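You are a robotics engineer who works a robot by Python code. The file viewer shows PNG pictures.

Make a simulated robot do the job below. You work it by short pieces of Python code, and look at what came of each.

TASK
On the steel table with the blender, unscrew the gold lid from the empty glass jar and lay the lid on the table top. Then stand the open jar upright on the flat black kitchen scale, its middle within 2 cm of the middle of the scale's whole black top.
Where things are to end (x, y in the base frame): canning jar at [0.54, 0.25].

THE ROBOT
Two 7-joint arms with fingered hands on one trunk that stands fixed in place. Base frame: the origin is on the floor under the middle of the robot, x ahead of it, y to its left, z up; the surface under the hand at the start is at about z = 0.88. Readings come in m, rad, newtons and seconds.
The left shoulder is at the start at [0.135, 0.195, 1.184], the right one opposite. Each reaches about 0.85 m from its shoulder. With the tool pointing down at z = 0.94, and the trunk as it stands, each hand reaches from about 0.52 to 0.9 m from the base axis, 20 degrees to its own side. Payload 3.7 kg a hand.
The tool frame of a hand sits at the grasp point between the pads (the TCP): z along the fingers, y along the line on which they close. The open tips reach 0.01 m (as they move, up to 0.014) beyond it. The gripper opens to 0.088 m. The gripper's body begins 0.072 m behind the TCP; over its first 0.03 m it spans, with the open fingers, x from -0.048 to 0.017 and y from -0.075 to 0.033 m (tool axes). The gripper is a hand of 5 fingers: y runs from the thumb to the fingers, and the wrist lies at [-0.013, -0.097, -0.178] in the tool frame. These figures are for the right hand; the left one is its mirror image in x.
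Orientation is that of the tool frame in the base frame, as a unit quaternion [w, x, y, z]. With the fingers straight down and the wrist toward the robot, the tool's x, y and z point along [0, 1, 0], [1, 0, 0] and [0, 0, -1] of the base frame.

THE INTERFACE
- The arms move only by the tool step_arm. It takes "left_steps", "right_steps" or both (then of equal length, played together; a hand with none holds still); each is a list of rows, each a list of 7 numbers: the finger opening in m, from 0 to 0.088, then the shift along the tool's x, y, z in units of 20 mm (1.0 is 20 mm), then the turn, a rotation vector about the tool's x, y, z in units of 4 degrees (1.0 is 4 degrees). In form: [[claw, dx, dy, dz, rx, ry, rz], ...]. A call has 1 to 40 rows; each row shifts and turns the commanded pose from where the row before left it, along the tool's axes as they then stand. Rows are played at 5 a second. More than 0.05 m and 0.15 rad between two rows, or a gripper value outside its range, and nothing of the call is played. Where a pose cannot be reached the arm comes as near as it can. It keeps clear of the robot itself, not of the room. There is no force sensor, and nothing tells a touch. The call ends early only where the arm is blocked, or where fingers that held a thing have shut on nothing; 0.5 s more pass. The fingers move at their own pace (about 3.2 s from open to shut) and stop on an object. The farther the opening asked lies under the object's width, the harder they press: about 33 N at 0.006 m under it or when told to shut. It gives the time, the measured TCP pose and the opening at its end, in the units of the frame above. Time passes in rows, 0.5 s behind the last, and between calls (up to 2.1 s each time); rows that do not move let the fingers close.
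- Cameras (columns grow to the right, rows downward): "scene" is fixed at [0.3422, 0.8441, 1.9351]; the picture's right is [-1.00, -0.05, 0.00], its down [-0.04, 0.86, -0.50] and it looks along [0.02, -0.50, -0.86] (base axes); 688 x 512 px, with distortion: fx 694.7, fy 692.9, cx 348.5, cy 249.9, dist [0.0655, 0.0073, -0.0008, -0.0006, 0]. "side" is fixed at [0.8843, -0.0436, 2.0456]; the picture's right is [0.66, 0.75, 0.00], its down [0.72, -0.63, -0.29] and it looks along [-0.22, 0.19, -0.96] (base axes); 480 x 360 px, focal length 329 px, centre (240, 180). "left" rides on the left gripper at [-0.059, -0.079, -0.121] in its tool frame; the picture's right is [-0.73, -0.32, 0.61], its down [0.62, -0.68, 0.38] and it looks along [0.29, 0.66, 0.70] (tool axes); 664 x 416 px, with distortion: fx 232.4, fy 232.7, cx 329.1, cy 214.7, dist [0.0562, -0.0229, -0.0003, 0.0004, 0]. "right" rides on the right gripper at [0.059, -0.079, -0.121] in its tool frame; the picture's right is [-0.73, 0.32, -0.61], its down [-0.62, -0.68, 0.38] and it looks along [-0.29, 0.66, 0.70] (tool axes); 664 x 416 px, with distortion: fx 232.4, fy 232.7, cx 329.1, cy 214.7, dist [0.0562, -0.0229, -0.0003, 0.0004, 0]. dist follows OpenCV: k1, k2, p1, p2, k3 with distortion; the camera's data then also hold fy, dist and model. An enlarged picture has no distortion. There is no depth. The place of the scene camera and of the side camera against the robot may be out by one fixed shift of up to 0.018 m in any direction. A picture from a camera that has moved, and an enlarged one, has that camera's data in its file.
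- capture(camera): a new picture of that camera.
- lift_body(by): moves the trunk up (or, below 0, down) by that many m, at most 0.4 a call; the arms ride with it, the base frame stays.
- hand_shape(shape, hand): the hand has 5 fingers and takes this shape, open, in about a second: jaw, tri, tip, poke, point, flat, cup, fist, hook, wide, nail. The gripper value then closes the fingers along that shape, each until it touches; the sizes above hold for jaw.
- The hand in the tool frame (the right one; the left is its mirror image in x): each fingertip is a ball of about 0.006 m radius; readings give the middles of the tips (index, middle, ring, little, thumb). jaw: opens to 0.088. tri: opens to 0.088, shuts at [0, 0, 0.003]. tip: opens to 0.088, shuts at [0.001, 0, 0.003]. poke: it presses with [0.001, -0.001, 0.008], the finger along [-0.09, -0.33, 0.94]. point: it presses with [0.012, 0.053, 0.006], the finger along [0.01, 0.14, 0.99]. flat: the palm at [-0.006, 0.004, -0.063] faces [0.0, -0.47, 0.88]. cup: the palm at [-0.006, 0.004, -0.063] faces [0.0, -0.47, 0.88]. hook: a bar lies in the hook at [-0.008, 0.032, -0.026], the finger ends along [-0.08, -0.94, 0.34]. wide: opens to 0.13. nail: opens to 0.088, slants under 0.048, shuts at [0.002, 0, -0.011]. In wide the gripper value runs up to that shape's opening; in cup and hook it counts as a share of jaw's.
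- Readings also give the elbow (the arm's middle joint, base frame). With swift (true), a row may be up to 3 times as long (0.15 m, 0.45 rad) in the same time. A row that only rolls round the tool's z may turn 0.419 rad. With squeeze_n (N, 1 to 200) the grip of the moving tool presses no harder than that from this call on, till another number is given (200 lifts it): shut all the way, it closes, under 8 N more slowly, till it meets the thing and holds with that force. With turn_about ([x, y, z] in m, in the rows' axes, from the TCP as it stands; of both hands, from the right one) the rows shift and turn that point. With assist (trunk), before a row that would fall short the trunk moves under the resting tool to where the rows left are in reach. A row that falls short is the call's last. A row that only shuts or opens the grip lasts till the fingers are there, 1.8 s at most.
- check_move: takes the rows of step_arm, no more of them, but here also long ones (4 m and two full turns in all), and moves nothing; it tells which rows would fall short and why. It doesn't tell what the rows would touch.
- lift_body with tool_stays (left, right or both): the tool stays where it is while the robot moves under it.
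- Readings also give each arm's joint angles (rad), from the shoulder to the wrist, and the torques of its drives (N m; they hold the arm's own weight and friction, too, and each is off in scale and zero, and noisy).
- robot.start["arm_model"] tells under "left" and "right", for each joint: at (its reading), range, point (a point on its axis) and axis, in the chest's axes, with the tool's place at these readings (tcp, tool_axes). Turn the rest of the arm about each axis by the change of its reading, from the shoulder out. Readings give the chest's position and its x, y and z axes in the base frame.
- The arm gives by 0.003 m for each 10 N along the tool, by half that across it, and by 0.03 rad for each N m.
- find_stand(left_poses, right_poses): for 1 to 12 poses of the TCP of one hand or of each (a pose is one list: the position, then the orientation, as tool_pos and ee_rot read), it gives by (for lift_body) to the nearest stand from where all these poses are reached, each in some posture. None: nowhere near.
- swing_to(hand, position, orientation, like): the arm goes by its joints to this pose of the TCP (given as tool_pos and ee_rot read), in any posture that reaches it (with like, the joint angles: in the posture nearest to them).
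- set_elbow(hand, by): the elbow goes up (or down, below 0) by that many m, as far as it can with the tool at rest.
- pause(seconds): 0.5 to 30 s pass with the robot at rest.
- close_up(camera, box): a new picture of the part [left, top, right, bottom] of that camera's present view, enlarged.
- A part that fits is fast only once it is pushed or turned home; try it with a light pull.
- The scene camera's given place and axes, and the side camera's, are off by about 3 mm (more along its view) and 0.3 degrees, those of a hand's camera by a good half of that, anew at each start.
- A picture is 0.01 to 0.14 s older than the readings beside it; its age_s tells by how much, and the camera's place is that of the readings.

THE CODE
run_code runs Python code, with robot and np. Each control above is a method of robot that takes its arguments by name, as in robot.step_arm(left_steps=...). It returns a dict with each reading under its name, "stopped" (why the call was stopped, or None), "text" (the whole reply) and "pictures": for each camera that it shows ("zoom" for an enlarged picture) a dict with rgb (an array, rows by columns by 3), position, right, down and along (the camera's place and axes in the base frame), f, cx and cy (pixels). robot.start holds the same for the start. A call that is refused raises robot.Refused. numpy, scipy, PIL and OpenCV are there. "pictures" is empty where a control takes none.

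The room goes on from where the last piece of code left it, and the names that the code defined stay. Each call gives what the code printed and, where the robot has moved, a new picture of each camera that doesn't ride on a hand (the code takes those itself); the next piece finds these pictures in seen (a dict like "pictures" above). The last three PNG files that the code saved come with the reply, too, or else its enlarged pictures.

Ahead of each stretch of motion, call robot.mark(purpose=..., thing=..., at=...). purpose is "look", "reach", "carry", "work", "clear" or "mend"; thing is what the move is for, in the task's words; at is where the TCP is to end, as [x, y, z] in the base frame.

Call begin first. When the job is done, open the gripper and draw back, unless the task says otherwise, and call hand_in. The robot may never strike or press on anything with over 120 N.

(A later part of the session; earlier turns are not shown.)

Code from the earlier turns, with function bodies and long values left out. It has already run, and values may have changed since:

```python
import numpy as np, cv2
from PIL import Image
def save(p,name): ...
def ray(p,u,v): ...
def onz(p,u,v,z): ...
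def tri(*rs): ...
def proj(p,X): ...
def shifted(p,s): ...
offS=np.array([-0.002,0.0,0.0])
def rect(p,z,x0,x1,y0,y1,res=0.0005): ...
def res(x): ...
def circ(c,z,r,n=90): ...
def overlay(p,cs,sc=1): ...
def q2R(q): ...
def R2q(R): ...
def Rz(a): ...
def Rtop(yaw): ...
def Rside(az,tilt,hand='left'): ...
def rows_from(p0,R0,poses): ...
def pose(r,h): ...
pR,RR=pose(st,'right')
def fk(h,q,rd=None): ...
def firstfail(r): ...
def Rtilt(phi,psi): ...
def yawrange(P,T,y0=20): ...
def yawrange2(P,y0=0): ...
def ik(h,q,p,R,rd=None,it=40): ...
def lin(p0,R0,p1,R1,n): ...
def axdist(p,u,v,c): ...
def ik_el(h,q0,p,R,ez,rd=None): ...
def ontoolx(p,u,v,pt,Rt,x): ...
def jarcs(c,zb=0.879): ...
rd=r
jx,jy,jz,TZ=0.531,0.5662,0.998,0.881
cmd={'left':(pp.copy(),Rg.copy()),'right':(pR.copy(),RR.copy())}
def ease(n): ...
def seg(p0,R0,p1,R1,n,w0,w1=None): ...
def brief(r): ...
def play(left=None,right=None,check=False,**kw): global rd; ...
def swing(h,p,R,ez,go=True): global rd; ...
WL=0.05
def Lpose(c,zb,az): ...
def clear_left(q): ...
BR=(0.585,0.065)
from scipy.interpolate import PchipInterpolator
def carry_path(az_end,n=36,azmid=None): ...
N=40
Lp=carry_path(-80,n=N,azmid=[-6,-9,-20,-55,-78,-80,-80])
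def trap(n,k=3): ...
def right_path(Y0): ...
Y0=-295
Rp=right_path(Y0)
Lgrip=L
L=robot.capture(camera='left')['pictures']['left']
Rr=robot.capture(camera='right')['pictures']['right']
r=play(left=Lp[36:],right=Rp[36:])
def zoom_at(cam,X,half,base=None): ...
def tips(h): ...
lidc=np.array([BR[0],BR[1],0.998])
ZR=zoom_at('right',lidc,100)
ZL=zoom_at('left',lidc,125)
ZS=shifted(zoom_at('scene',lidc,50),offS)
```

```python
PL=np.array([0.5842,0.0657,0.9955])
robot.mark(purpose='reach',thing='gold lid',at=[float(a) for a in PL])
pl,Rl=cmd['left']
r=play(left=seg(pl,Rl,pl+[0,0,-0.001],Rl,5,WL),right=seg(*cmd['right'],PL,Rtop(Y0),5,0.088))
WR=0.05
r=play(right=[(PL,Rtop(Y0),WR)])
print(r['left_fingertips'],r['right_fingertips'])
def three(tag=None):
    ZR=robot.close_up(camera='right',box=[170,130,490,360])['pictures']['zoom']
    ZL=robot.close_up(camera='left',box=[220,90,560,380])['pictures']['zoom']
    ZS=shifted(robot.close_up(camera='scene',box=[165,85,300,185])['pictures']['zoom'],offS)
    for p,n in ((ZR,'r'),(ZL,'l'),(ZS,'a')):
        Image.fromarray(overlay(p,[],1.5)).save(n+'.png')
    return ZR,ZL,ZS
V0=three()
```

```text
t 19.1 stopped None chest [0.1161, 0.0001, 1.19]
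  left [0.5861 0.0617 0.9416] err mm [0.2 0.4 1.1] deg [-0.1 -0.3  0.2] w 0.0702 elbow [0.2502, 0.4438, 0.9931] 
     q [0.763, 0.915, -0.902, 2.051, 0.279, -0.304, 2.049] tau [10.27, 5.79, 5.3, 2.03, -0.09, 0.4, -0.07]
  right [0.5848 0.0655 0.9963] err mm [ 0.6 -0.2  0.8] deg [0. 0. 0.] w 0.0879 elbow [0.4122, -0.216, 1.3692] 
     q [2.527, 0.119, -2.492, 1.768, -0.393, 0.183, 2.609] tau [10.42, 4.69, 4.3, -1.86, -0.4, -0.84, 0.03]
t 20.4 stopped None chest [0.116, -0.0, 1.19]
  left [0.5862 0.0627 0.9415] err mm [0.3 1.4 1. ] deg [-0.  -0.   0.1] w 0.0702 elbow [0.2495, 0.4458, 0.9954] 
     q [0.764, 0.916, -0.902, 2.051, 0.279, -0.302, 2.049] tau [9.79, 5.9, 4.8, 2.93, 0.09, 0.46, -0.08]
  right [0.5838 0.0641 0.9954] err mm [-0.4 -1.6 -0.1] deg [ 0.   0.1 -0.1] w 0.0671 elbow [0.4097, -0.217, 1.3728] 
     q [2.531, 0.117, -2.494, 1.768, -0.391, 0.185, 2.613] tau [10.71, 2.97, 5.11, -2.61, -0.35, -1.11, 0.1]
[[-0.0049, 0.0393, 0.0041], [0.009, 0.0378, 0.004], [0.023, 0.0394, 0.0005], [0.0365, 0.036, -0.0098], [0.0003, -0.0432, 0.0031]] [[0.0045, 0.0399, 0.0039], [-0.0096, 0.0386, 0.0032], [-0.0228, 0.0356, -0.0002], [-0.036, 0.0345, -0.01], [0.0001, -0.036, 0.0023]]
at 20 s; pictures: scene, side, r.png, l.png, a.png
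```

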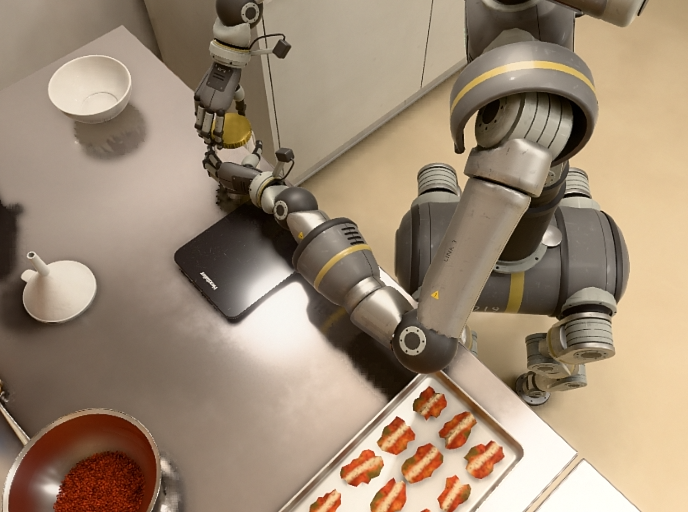

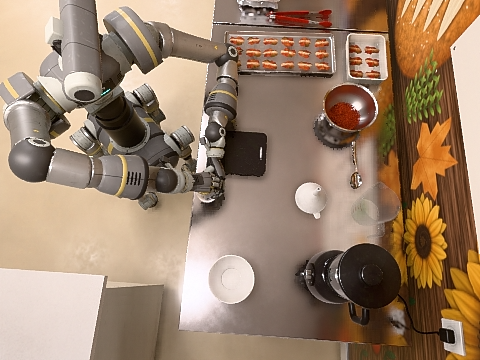

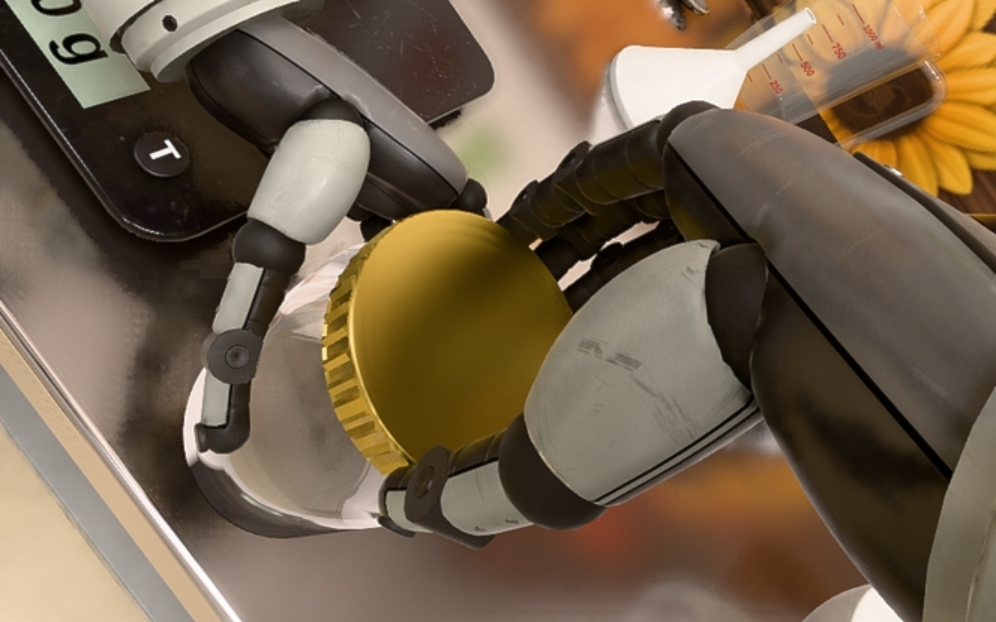

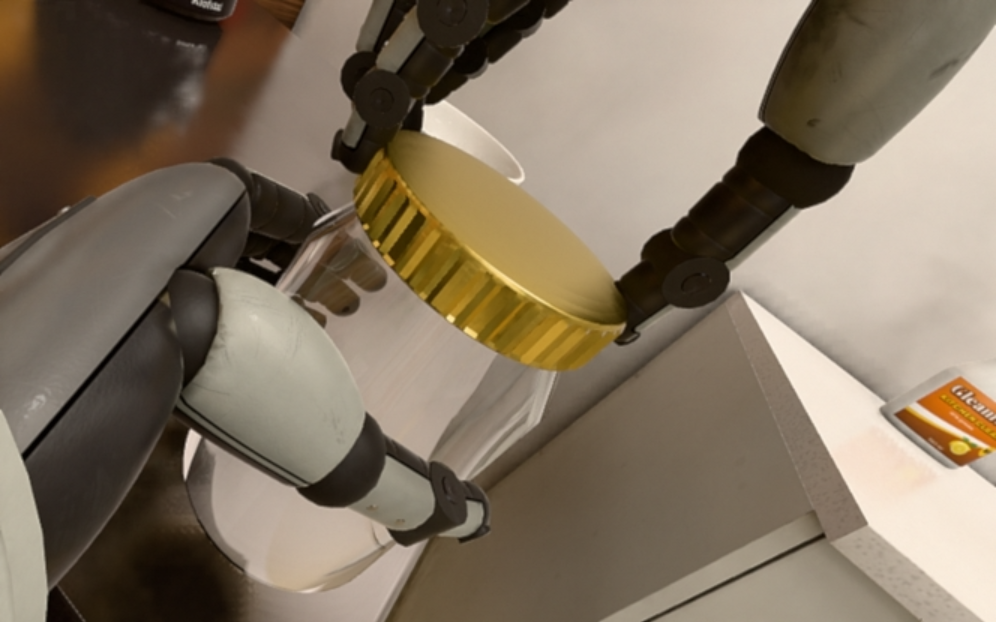

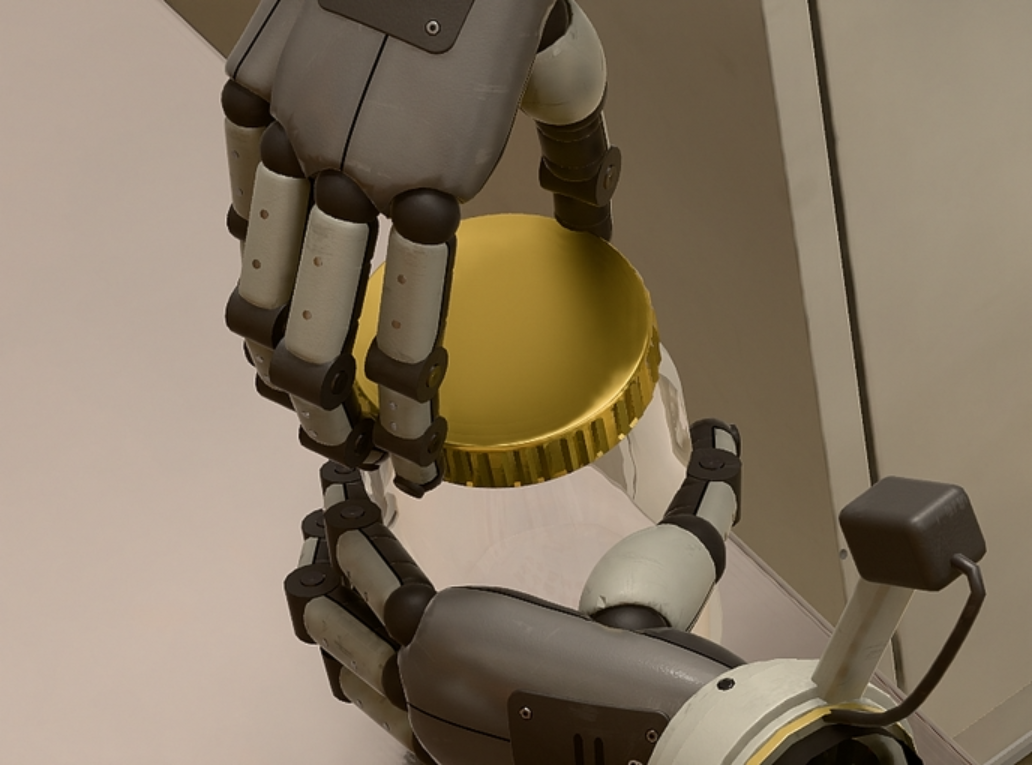

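```python
PITCH=0.003
def twist_pose(y,k=1.0,dz=0.0):
    R=Rtop(y);return (PL-0.003*k*R[:,1]+[0,0,PITCH*(y-Y0)/360+dz],R,WR)
ys=Y0+np.cumsum([2,3,4,5,6,7,7,7,7,7,7,7,7,6,5,3])
robot.mark(purpose='work',thing='gold lid',at=[float(a) for a in PL])
r=play(right=[twist_pose(y,min(1,(i+1)/3)) for i,y in enumerate(ys)])
ycur=ys[-1];print(ycur,r['left_fingertips'],r['right_fingertips'])
V1=three()
```

```text
t 24.1 stopped None chest [0.1157, 0.0003, 1.1911]
  left [0.5843 0.0573 0.9426] err mm [-1.6 -4.   2.1] deg [-0.2 -0.2  0.1] w 0.0711 elbow [0.2538, 0.4448, 0.9935] 
     q [0.752, 0.902, -0.894, 2.058, 0.265, -0.318, 2.051] tau [9.96, 8.92, 6.65, 0.0, -0.19, -0.73, 0.02]
  right [0.5884 0.0677 0.9968] err mm [1.5 3.3 0.5] deg [ 0.2 -0.4 -0.6] w 0.0509 elbow [0.4646, -0.1791, 1.2294] 
     q [2.028, 0.035, -1.953, 0.983, -0.593, 1.545, 1.243] tau [12.09, 5.51, 3.41, 0.82, -0.66, 1.93, 0.14]
-205 [[-0.0063, 0.0376, 0.0044], [0.0086, 0.0375, 0.0041], [0.0225, 0.0383, 0.0007], [0.0365, 0.036, -0.0098], [-0.0012, -0.0435, 0.0017]] [[0.0037, 0.0393, 0.0028], [-0.0098, 0.0339, 0.0033], [-0.0233, 0.0291, 0.0004], [-0.0363, 0.0312, -0.0101], [0.0013, -0.0333, 0.0033]]
at 24 s; pictures: scene, side, r.png, l.png, a.png
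```

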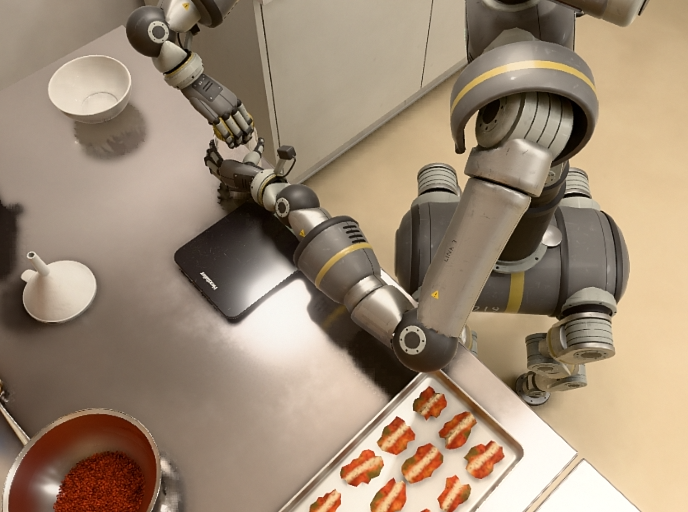

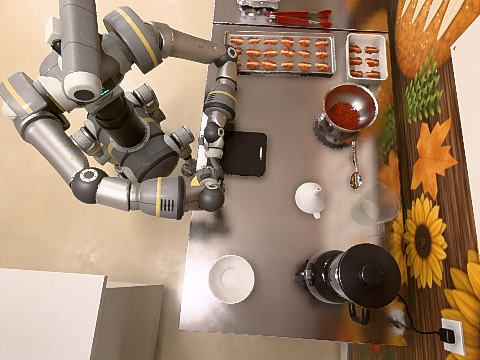

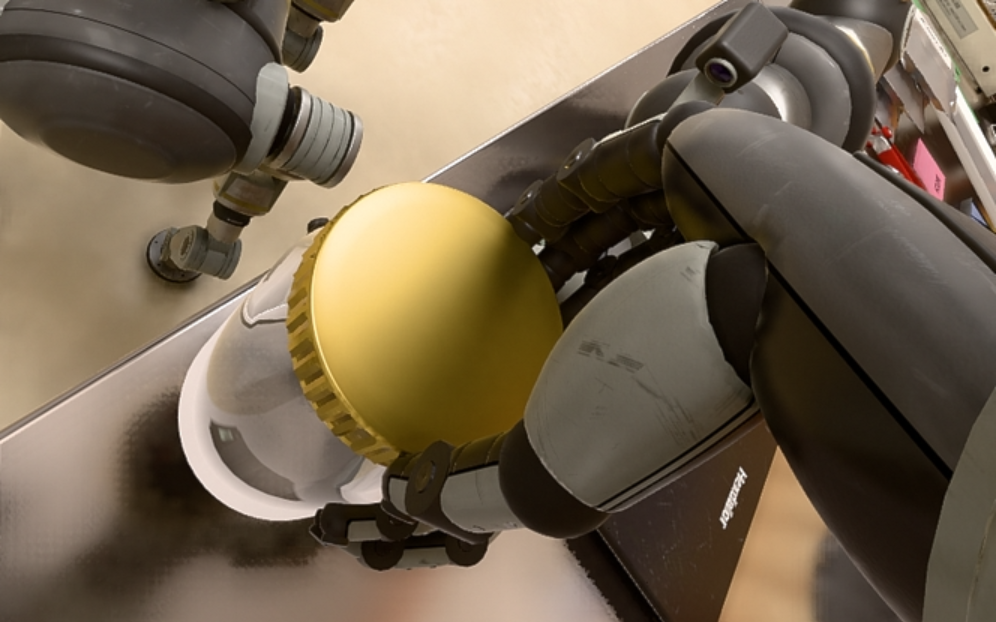

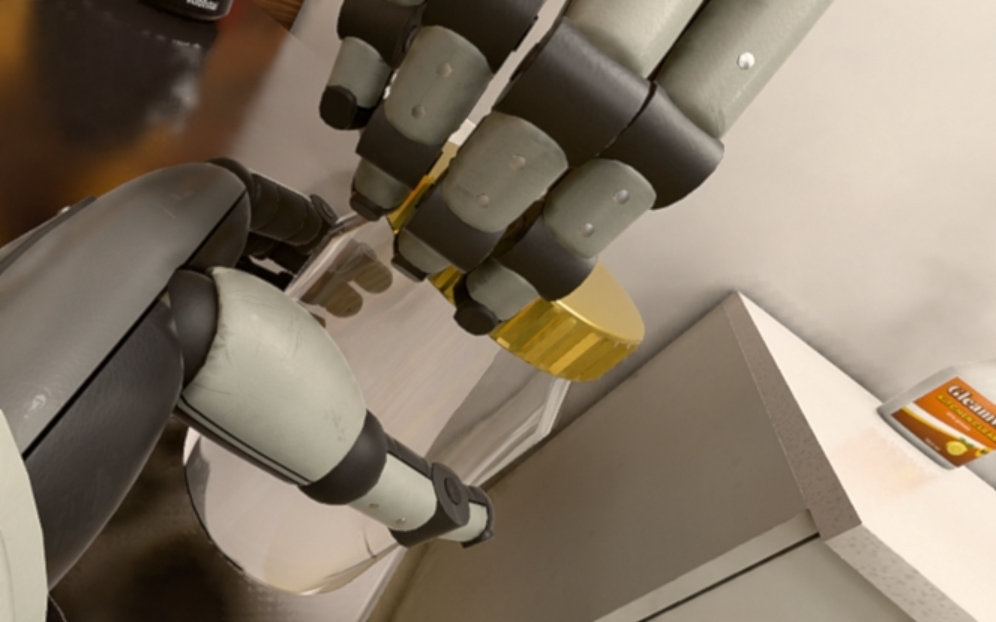

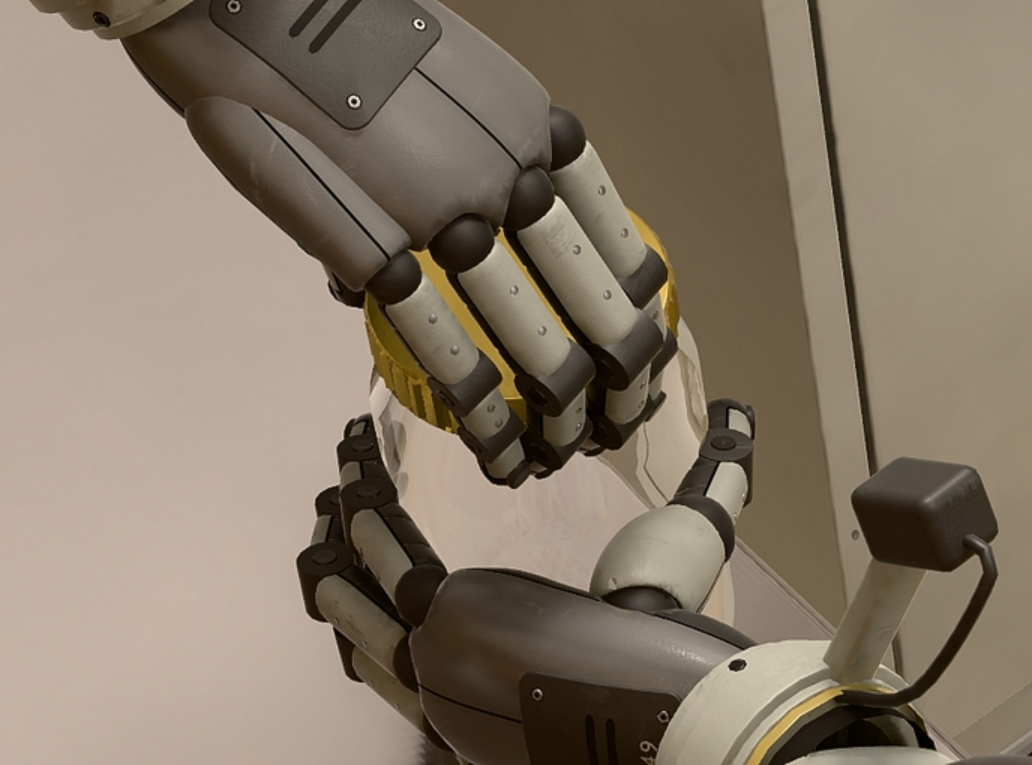

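```python
ZL1=zoom_at('left',lidc,125)
def warp_to(p,ref):
    # same camera frame, other intrinsics
    s=ref['f']/p['f'];M=np.array([[s,0,ref['cx']-s*p['cx']],[0,s,ref['cy']-s*p['cy']]])
    return cv2.warpAffine(np.asarray(p['rgb']).astype(np.uint8),M,ref['size'],flags=cv2.INTER_CUBIC)
def crop_ref(p,x0,y0,x1,y1,k): return dict(f=p['f']*k,cx=(p['cx']-x0)*k,cy=(p['cy']-y0)*k,size=(int((x1-x0)*k),int((y1-y0)*k)))
ref=crop_ref(ZL,300,240,460,410,4)
Image.fromarray(np.hstack([warp_to(ZL,ref),warp_to(ZL1,ref)])).save('l.png')
ref2=crop_ref(ZL,140,120,300,290,4)
Image.fromarray(np.hstack([warp_to(ZL,ref2),warp_to(ZL1,ref2)])).save('a.png')
ZR1=robot.close_up(camera='right',box=[200,175,390,335])['pictures']['zoom'];Image.fromarray(overlay(ZR1,[],2)).save('r.png')
def wrench(h,rd1,tau0):
    p0,R0,pts,ax=fk(h,rd1[h+'_joint angles'],rd1);c=np.array([0.584,0.062,0.99])
    J=np.vstack([np.cross(ax,c-pts).T,ax.T]);dt=np.array(rd1[h+'_joint torques'])-tau0
    W=1/np.array([0.8,0.8,0.5,0.5,0.15,0.2,0.05]);Js=J[[0,1,2,5]]
    return np.linalg.lstsq((Js*W).T,-dt*W,rcond=None)[0]
print(wrench('left',rd,np.array([11.0,5.5,5.7,2.6,-0.08,0.65,-0.07])))
```

```text
[-1.194  -7.0014  3.471   0.1917]
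at 24 s; pictures: l.png, a.png, r.png
```

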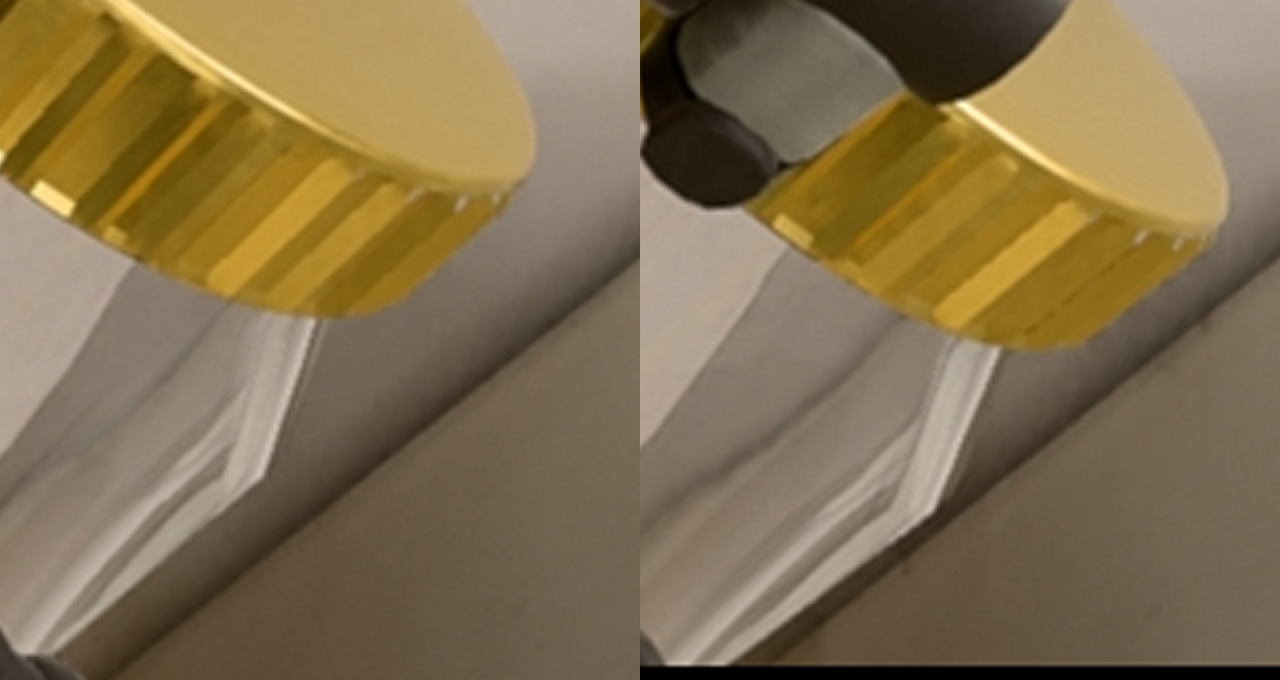

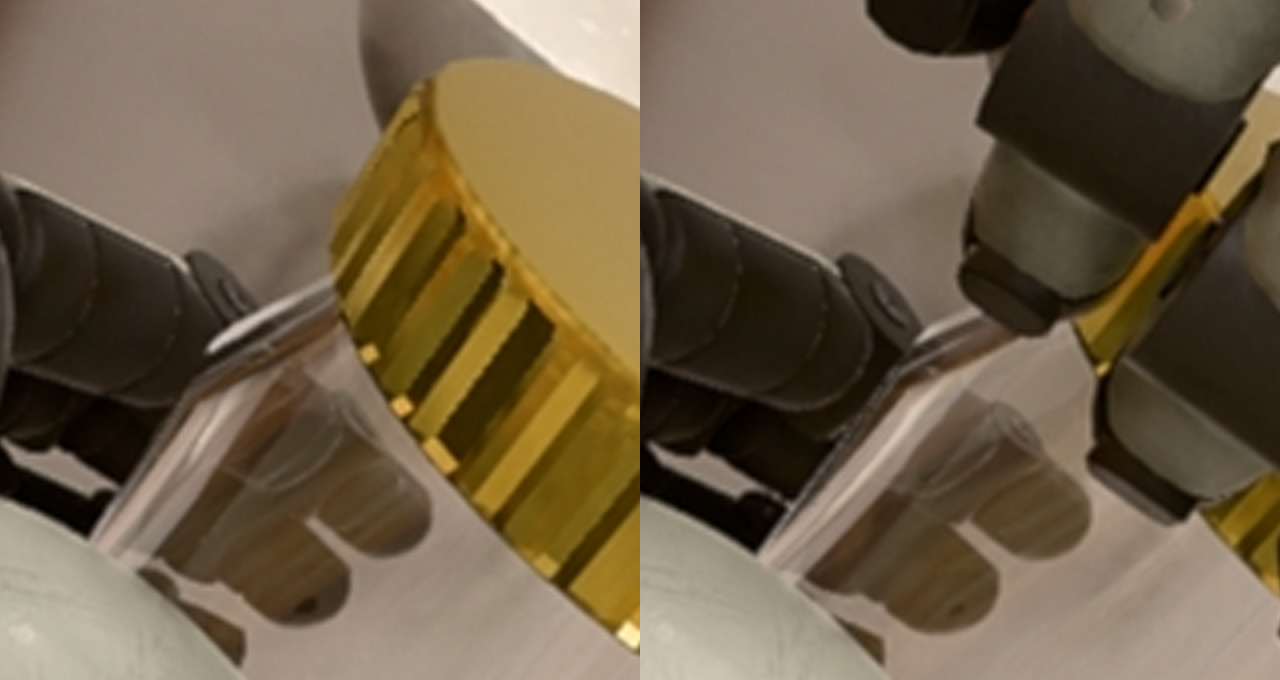

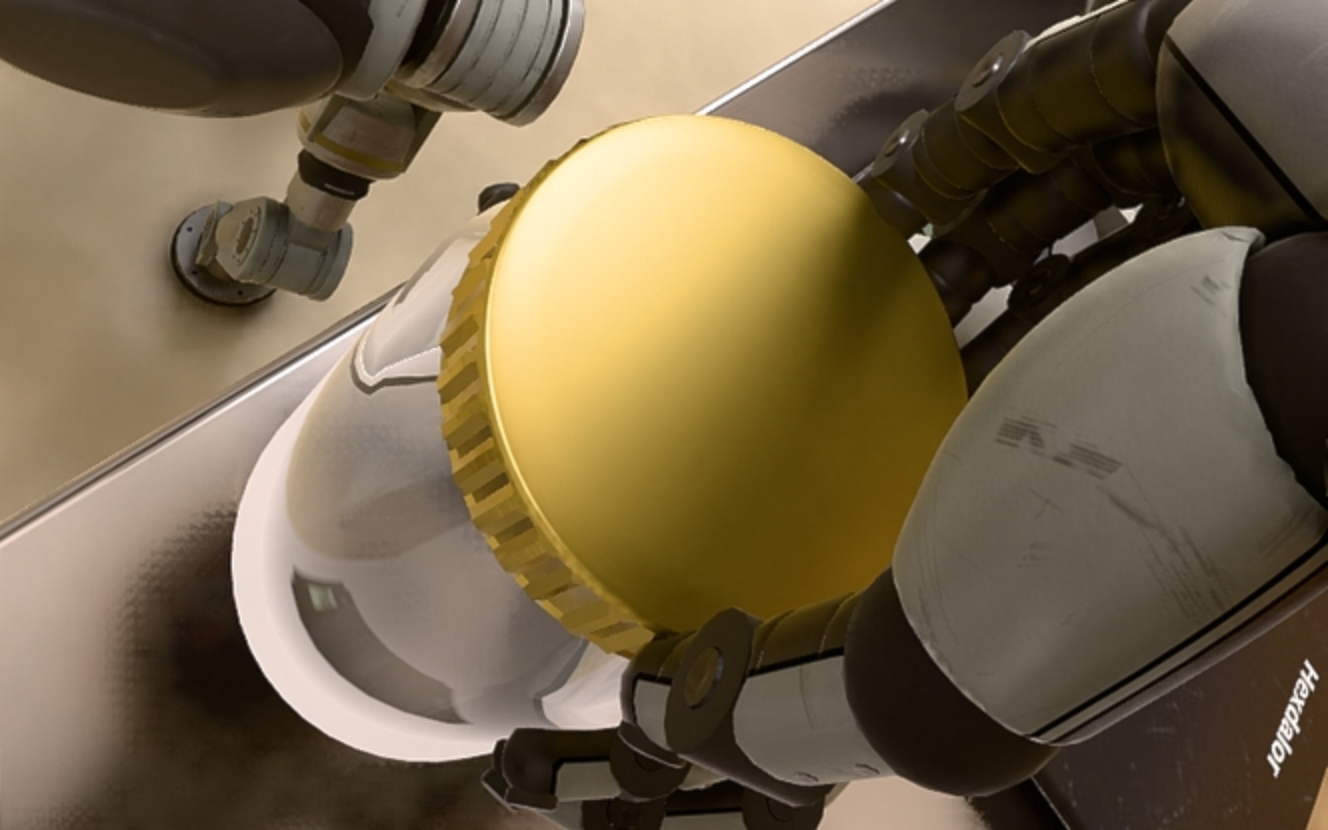

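```python
CT=np.array([-0.002,0.003,0])
PL2=np.array([0.5843,0.0655,0.9958])
def twist_pose(y,dz=0.0,w=None):
    R=Rtop(y);return (PL2-R@CT+[0,0,PITCH*(y-Y0)/360+dz],R,WR if w is None else w)
pe=twist_pose(Y0)[0]
robot.mark(purpose='mend',thing='gold lid',at=[float(a) for a in pe])
p0,R0=cmd['right']
ts=trap(13,2)
rows=[(p0,R0,0.088)]+[(p0+(pe-p0)*t,Rtop(ycur+(Y0-ycur)*t),0.088) for t in ts]
r=play(right=rows);ycur=Y0
print(r['left_fingertips'])
ZL2=zoom_at('left',lidc,125)
Image.fromarray(np.vstack([np.hstack([warp_to(ZL,ref),warp_to(ZL2,ref)]),np.hstack([warp_to(ZL,ref2),warp_to(ZL2,ref2)])])).save('l.png')
ZR2=zoom_at('right',lidc,110);ZS2=shifted(zoom_at('scene',lidc,50),offS)
for p,n in ((ZR2,'r'),(ZS2,'a')):
    Image.fromarray(overlay(p,jarcs(BR,TZ)+[(tips('right'),(255,0,255)),(tips('left'),(255,0,255))],2)).save(n+'.png')
```

```text
t 29.4 stopped None chest [0.116, 0.0001, 1.1889]
  left [0.5859 0.0621 0.9406] err mm [-0.   0.8  0.1] deg [-0.3 -0.1  0.1] w 0.0712 elbow [0.2519, 0.4477, 0.9952] 
     q [0.763, 0.916, -0.901, 2.053, 0.281, -0.304, 2.051] tau [10.66, 6.8, 5.34, 2.39, -0.05, 0.29, -0.14]
  right [0.583  0.0645 0.9956] err mm [ 1.8  0.9 -0.2] deg [-0.1  0.   0. ] w 0.0824 elbow [0.4121, -0.2195, 1.369] 
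     q [2.532, 0.127, -2.485, 1.784, -0.464, 0.182, 2.677] tau [10.16, 4.4, 4.29, -2.0, -0.46, -0.6, 0.03]
[[-0.0045, 0.0378, 0.0036], [0.009, 0.0378, 0.0041], [0.0225, 0.0383, 0.0007], [0.0359, 0.0351, -0.0102], [-0.0007, -0.0451, 0.0033]]
at 29 s; pictures: scene, side, l.png, r.png, a.png
```

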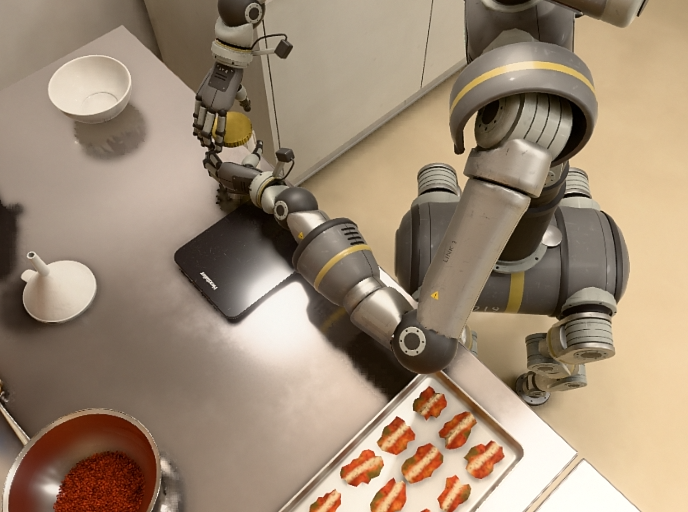

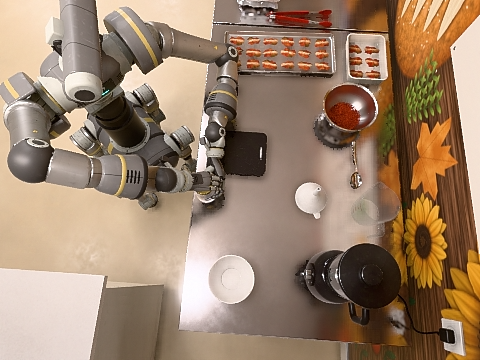

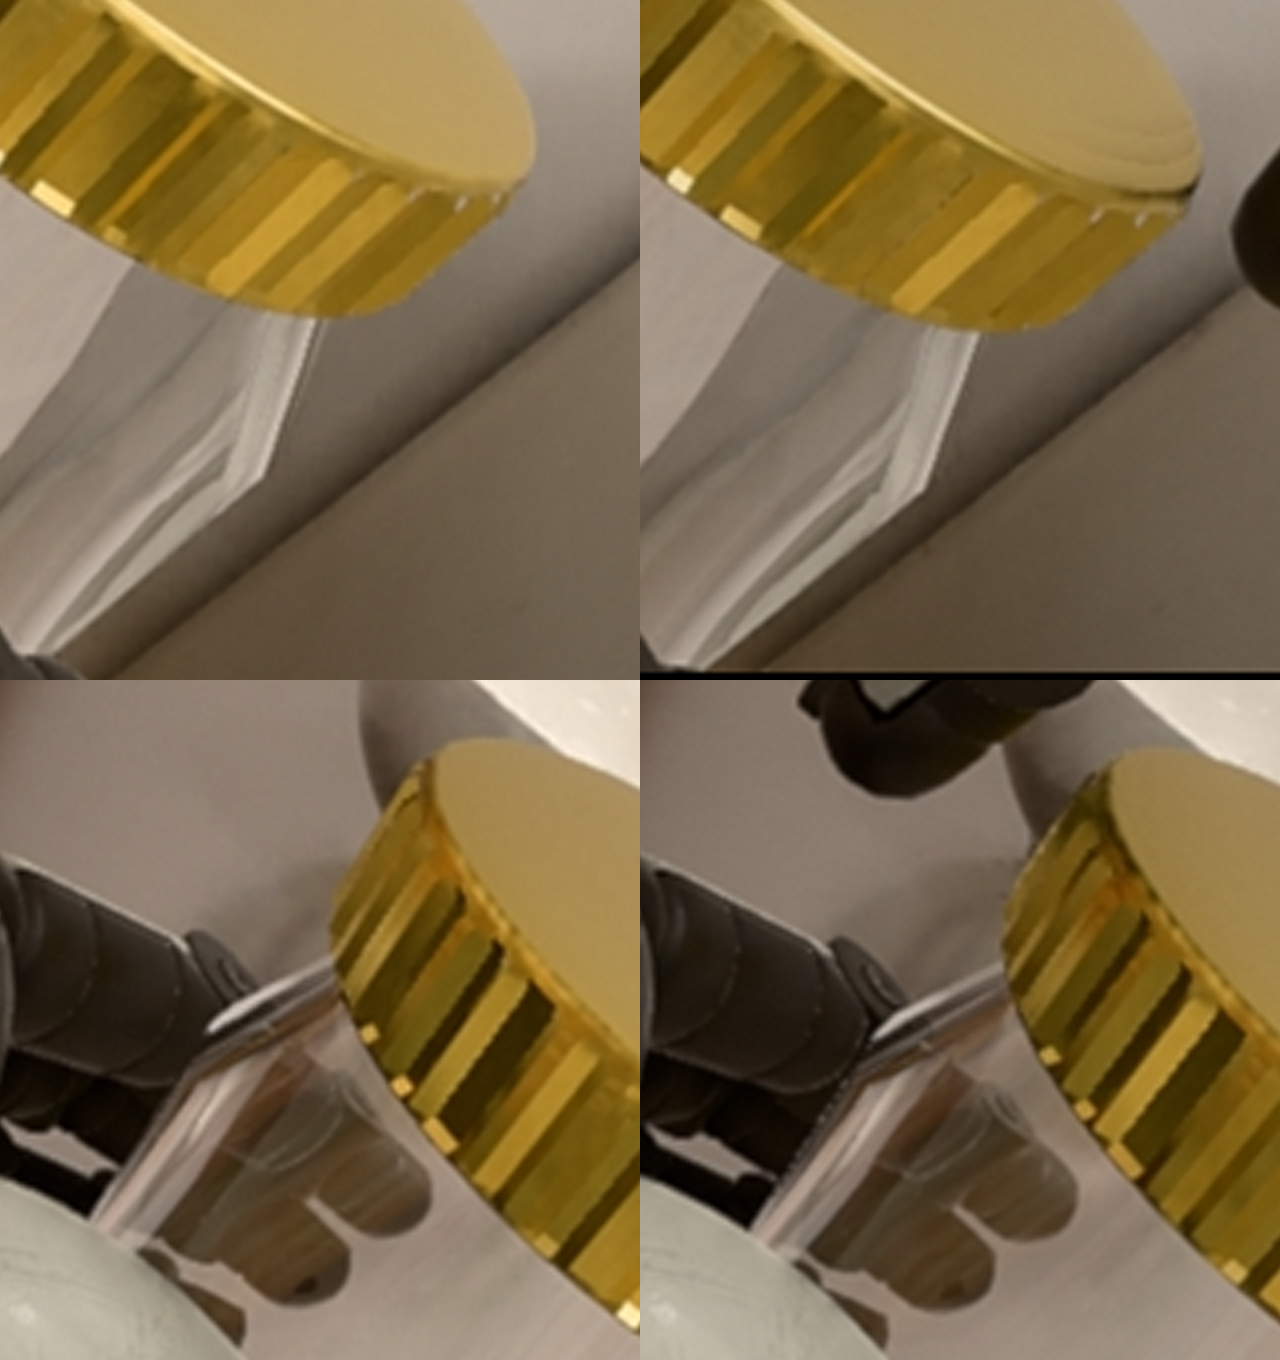

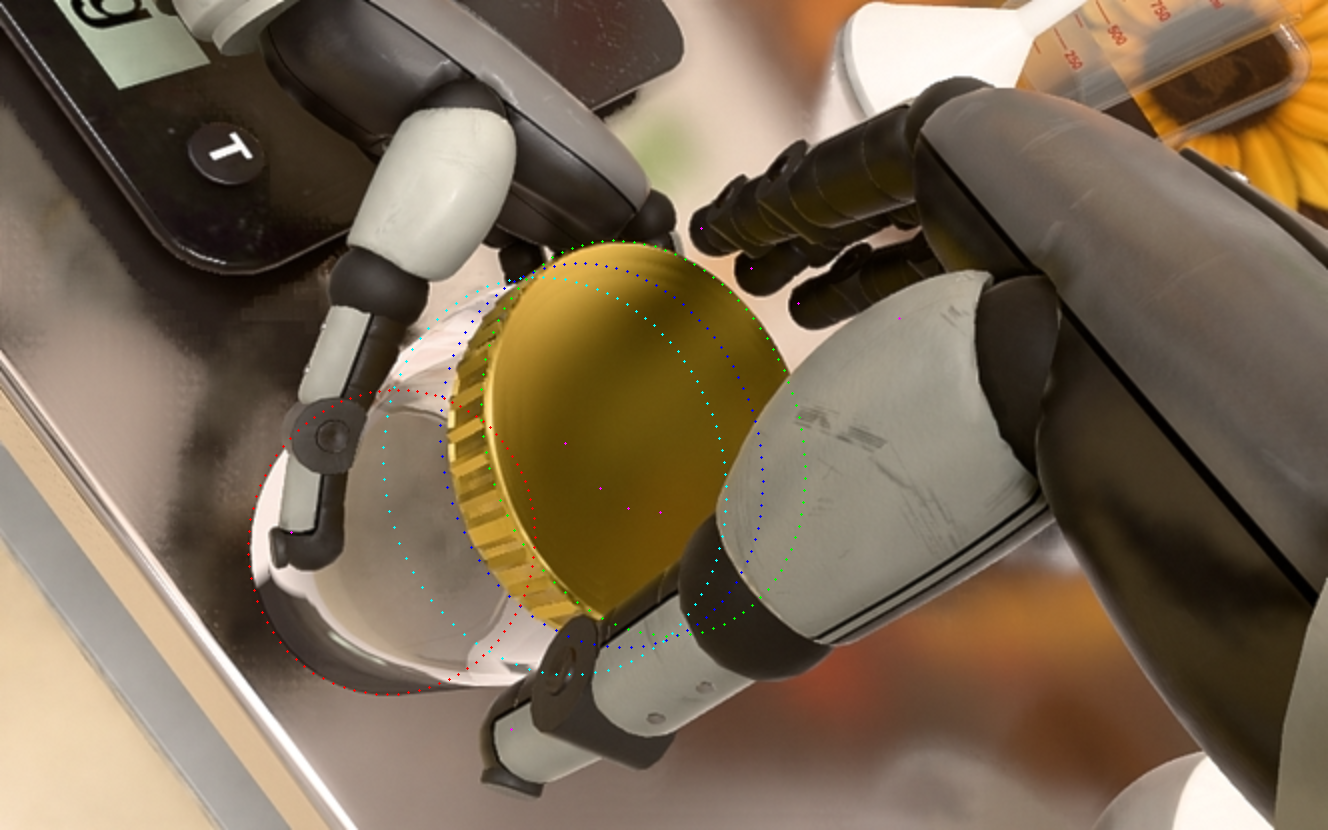

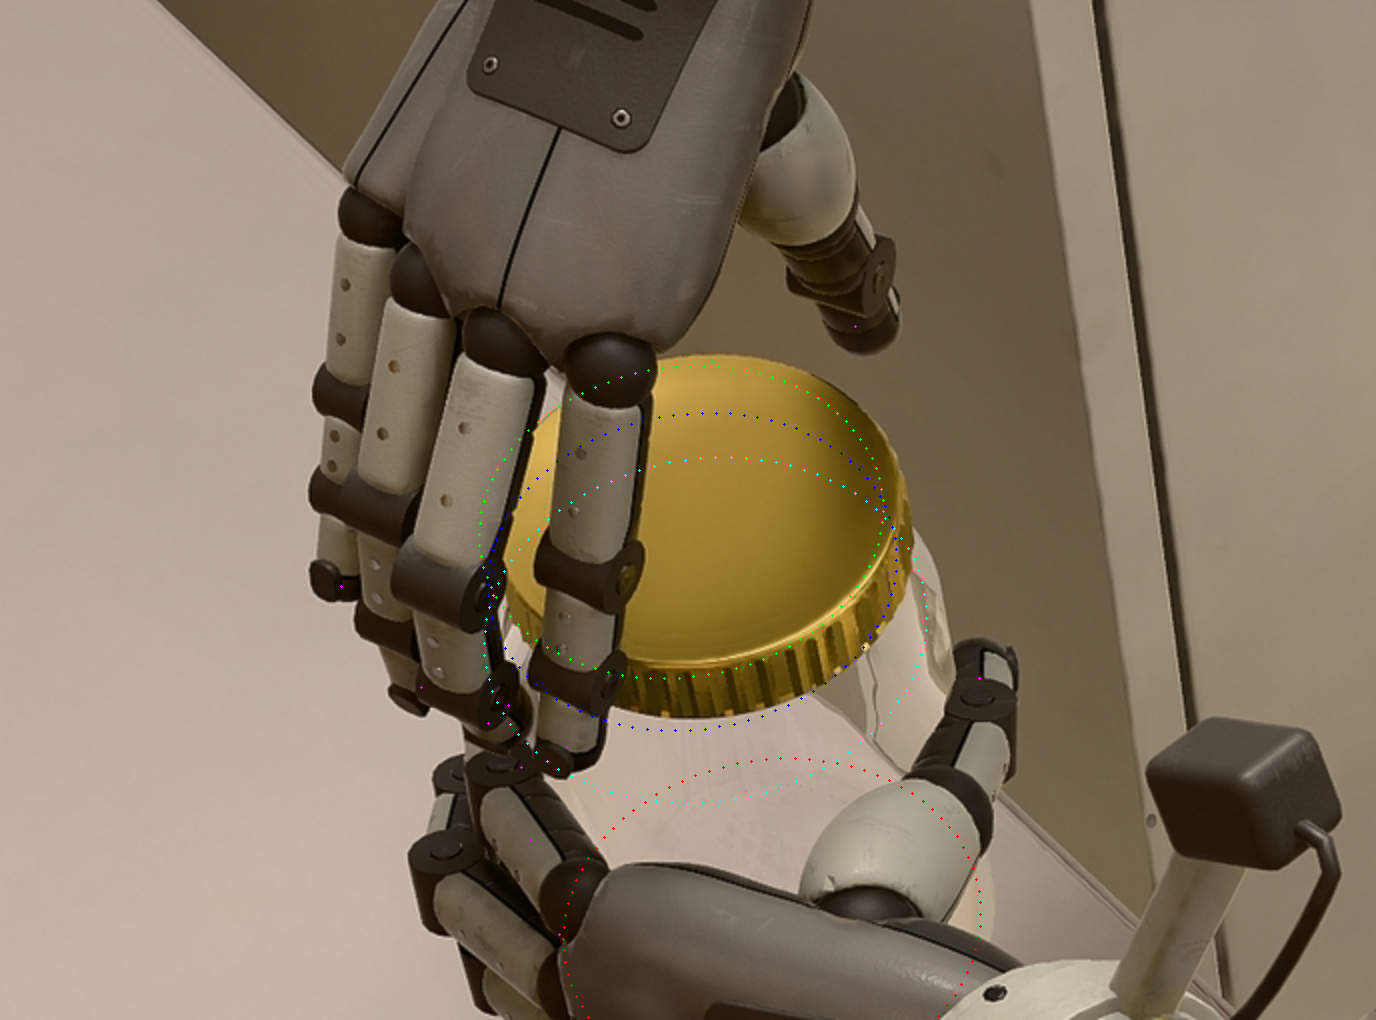

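```python
PL2=np.array([0.5826,0.0643,0.9950]);WR=0.0;WL=0.0
robot.mark(purpose='mend',thing='gold lid',at=[float(a) for a in twist_pose(Y0)[0]])
pl,Rl=cmd['left']
r=play(left=[(pl,Rl,WL)]*2,right=[twist_pose(Y0,w=0.076),twist_pose(Y0)])
print(r['left_fingertips'],r['right_fingertips'])
tauL0=np.array(r['left_joint torques'])
def pair():
    return robot.close_up(camera='right',box=[200,175,390,335])['pictures']['zoom'],robot.close_up(camera='left',box=[270,125,490,305])['pictures']['zoom']
P0=pair()
robot.mark(purpose='work',thing='gold lid',at=[float(a) for a in PL2])
ys=Y0+np.cumsum([2,3,4,4,2])
r=play(right=[twist_pose(y) for y in ys]);ycur=ys[-1]
print(r['left_fingertips'],r['right_fingertips'])
print(wrench('left',rd,tauL0))
P1=pair()
Image.fromarray(np.vstack([np.hstack([P0[0]['rgb'],P1[0]['rgb']]),np.hstack([P0[1]['rgb'],P1[1]['rgb']])]).astype(np.uint8)).save('a.png')
```

```text
t 31.0 stopped None chest [0.1161, 0.0001, 1.1889]
  left [0.5863 0.0625 0.9405] err mm [0.4 1.2 0. ] deg [-0.4  0.  -0.1] w 0.0711 elbow [0.2519, 0.4477, 0.9952] 
     q [0.766, 0.918, -0.902, 2.053, 0.284, -0.302, 2.051] tau [11.2, 5.13, 5.43, 3.26, -0.06, 0.52, -0.24]
  right [0.5803 0.0633 0.9951] err mm [0.8 0.9 0.1] deg [-0.2  0.   0.4] w 0.0511 elbow [0.4113, -0.2174, 1.3703] 
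     q [2.532, 0.131, -2.487, 1.789, -0.464, 0.18, 2.674] tau [10.47, 4.35, 5.22, -2.82, -0.39, -1.14, 0.05]
[[-0.0045, 0.0378, 0.0034], [0.009, 0.0378, 0.0041], [0.0225, 0.0383, 0.0007], [0.0359, 0.0351, -0.0102], [-0.0007, -0.0451, 0.0033]] [[0.0052, 0.0398, 0.0029], [-0.01, 0.0406, 0.0028], [-0.0222, 0.0346, 0.0013], [-0.0361, 0.0341, -0.0105], [-0.0002, -0.0337, 0.0029]]
t 32.5 stopped None chest [0.1162, 0.0001, 1.1889]
  left [0.586  0.062  0.9405] err mm [0.1 0.7 0. ] deg [-0.  -0.4  1.3] w 0.0711 elbow [0.249, 0.4438, 0.9897] 
     q [0.735, 0.902, -0.871, 2.065, 0.251, -0.332, 2.058] tau [11.57, 5.75, 5.89, 2.28, -0.07, 0.58, -0.01]
  right [0.5824 0.0607 0.9949] err mm [ 2.3 -1.  -0.2] deg [-0.1 -0.2 -1.1] w 0.0499 elbow [0.4267, -0.253, 1.3306] 
     q [2.4, 0.244, -2.335, 1.698, -0.539, 0.387, 2.44] tau [11.32, 0.9, 6.66, 0.19, -0.48, 0.28, -0.53]
[[-0.0045, 0.0378, 0.0034], [0.009, 0.0378, 0.0041], [0.0225, 0.0383, 0.0007], [0.0359, 0.0351, -0.0102], [-0.0007, -0.0451, 0.0033]] [[0.0034, 0.0414, 0.0029], [-0.0121, 0.0391, 0.0024], [-0.0226, 0.0326, 0.0], [-0.0361, 0.0341, -0.0105], [0.0072, -0.0334, 0.003]]
[-0.2044 -2.4054 -1.0188 -0.2522]
at 32 s; pictures: scene, side, a.png
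```

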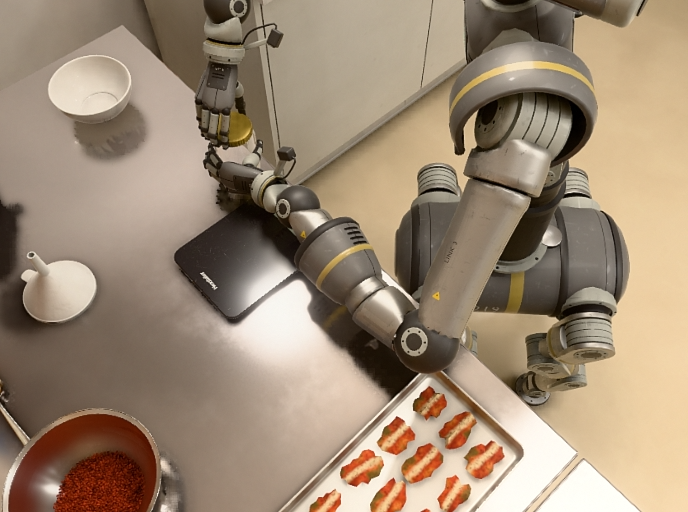

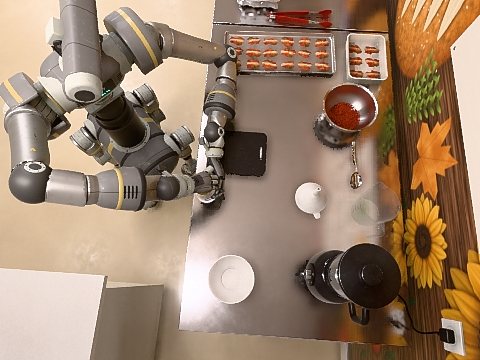

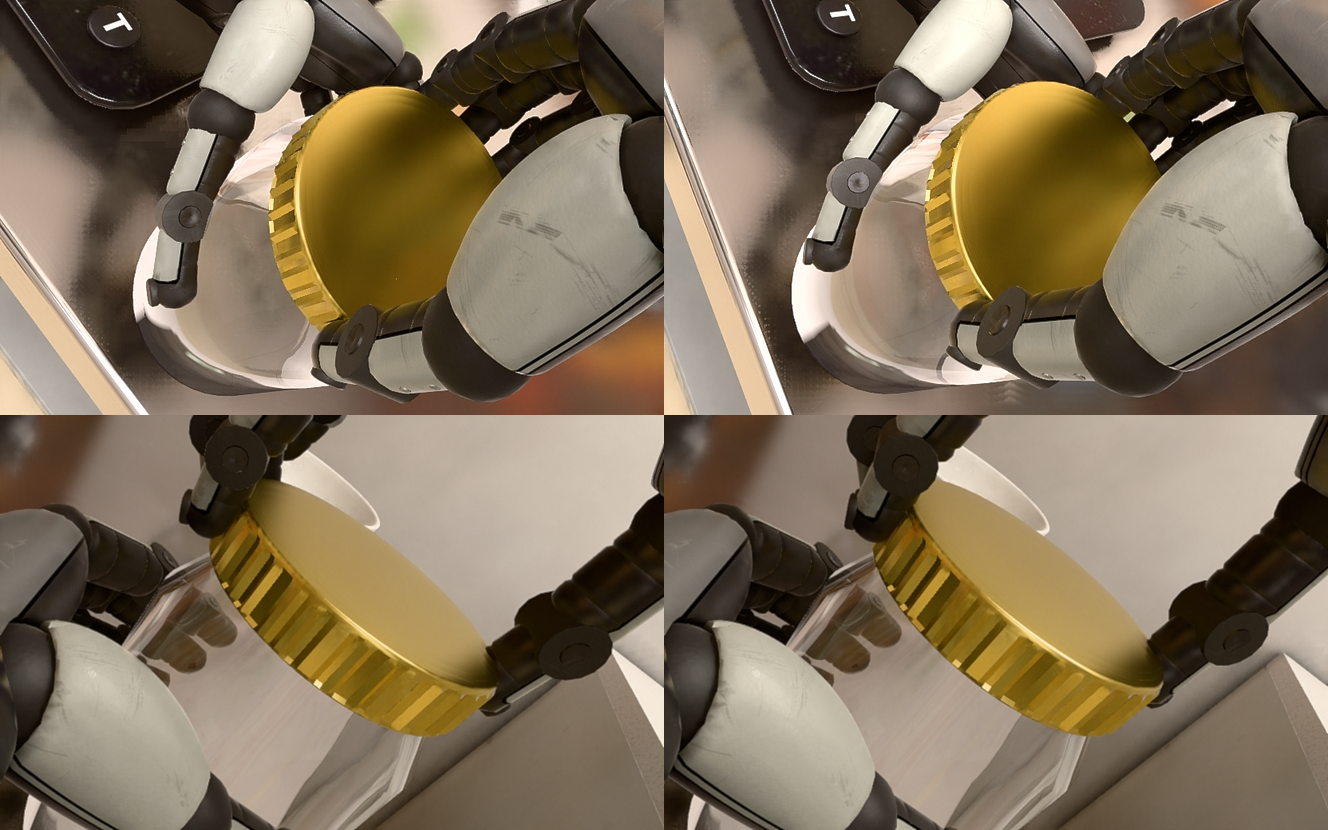

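```python
ref3=crop_ref(ZL,205,125,450,375,2.7)
Image.fromarray(np.vstack([np.hstack([warp_to(ZL,ref3),warp_to(ZL2,ref3)]),np.hstack([warp_to(P0[1],ref3),warp_to(P1[1],ref3)])])).save('l.png')
```

```text
at 32 s; pictures: l.png
```

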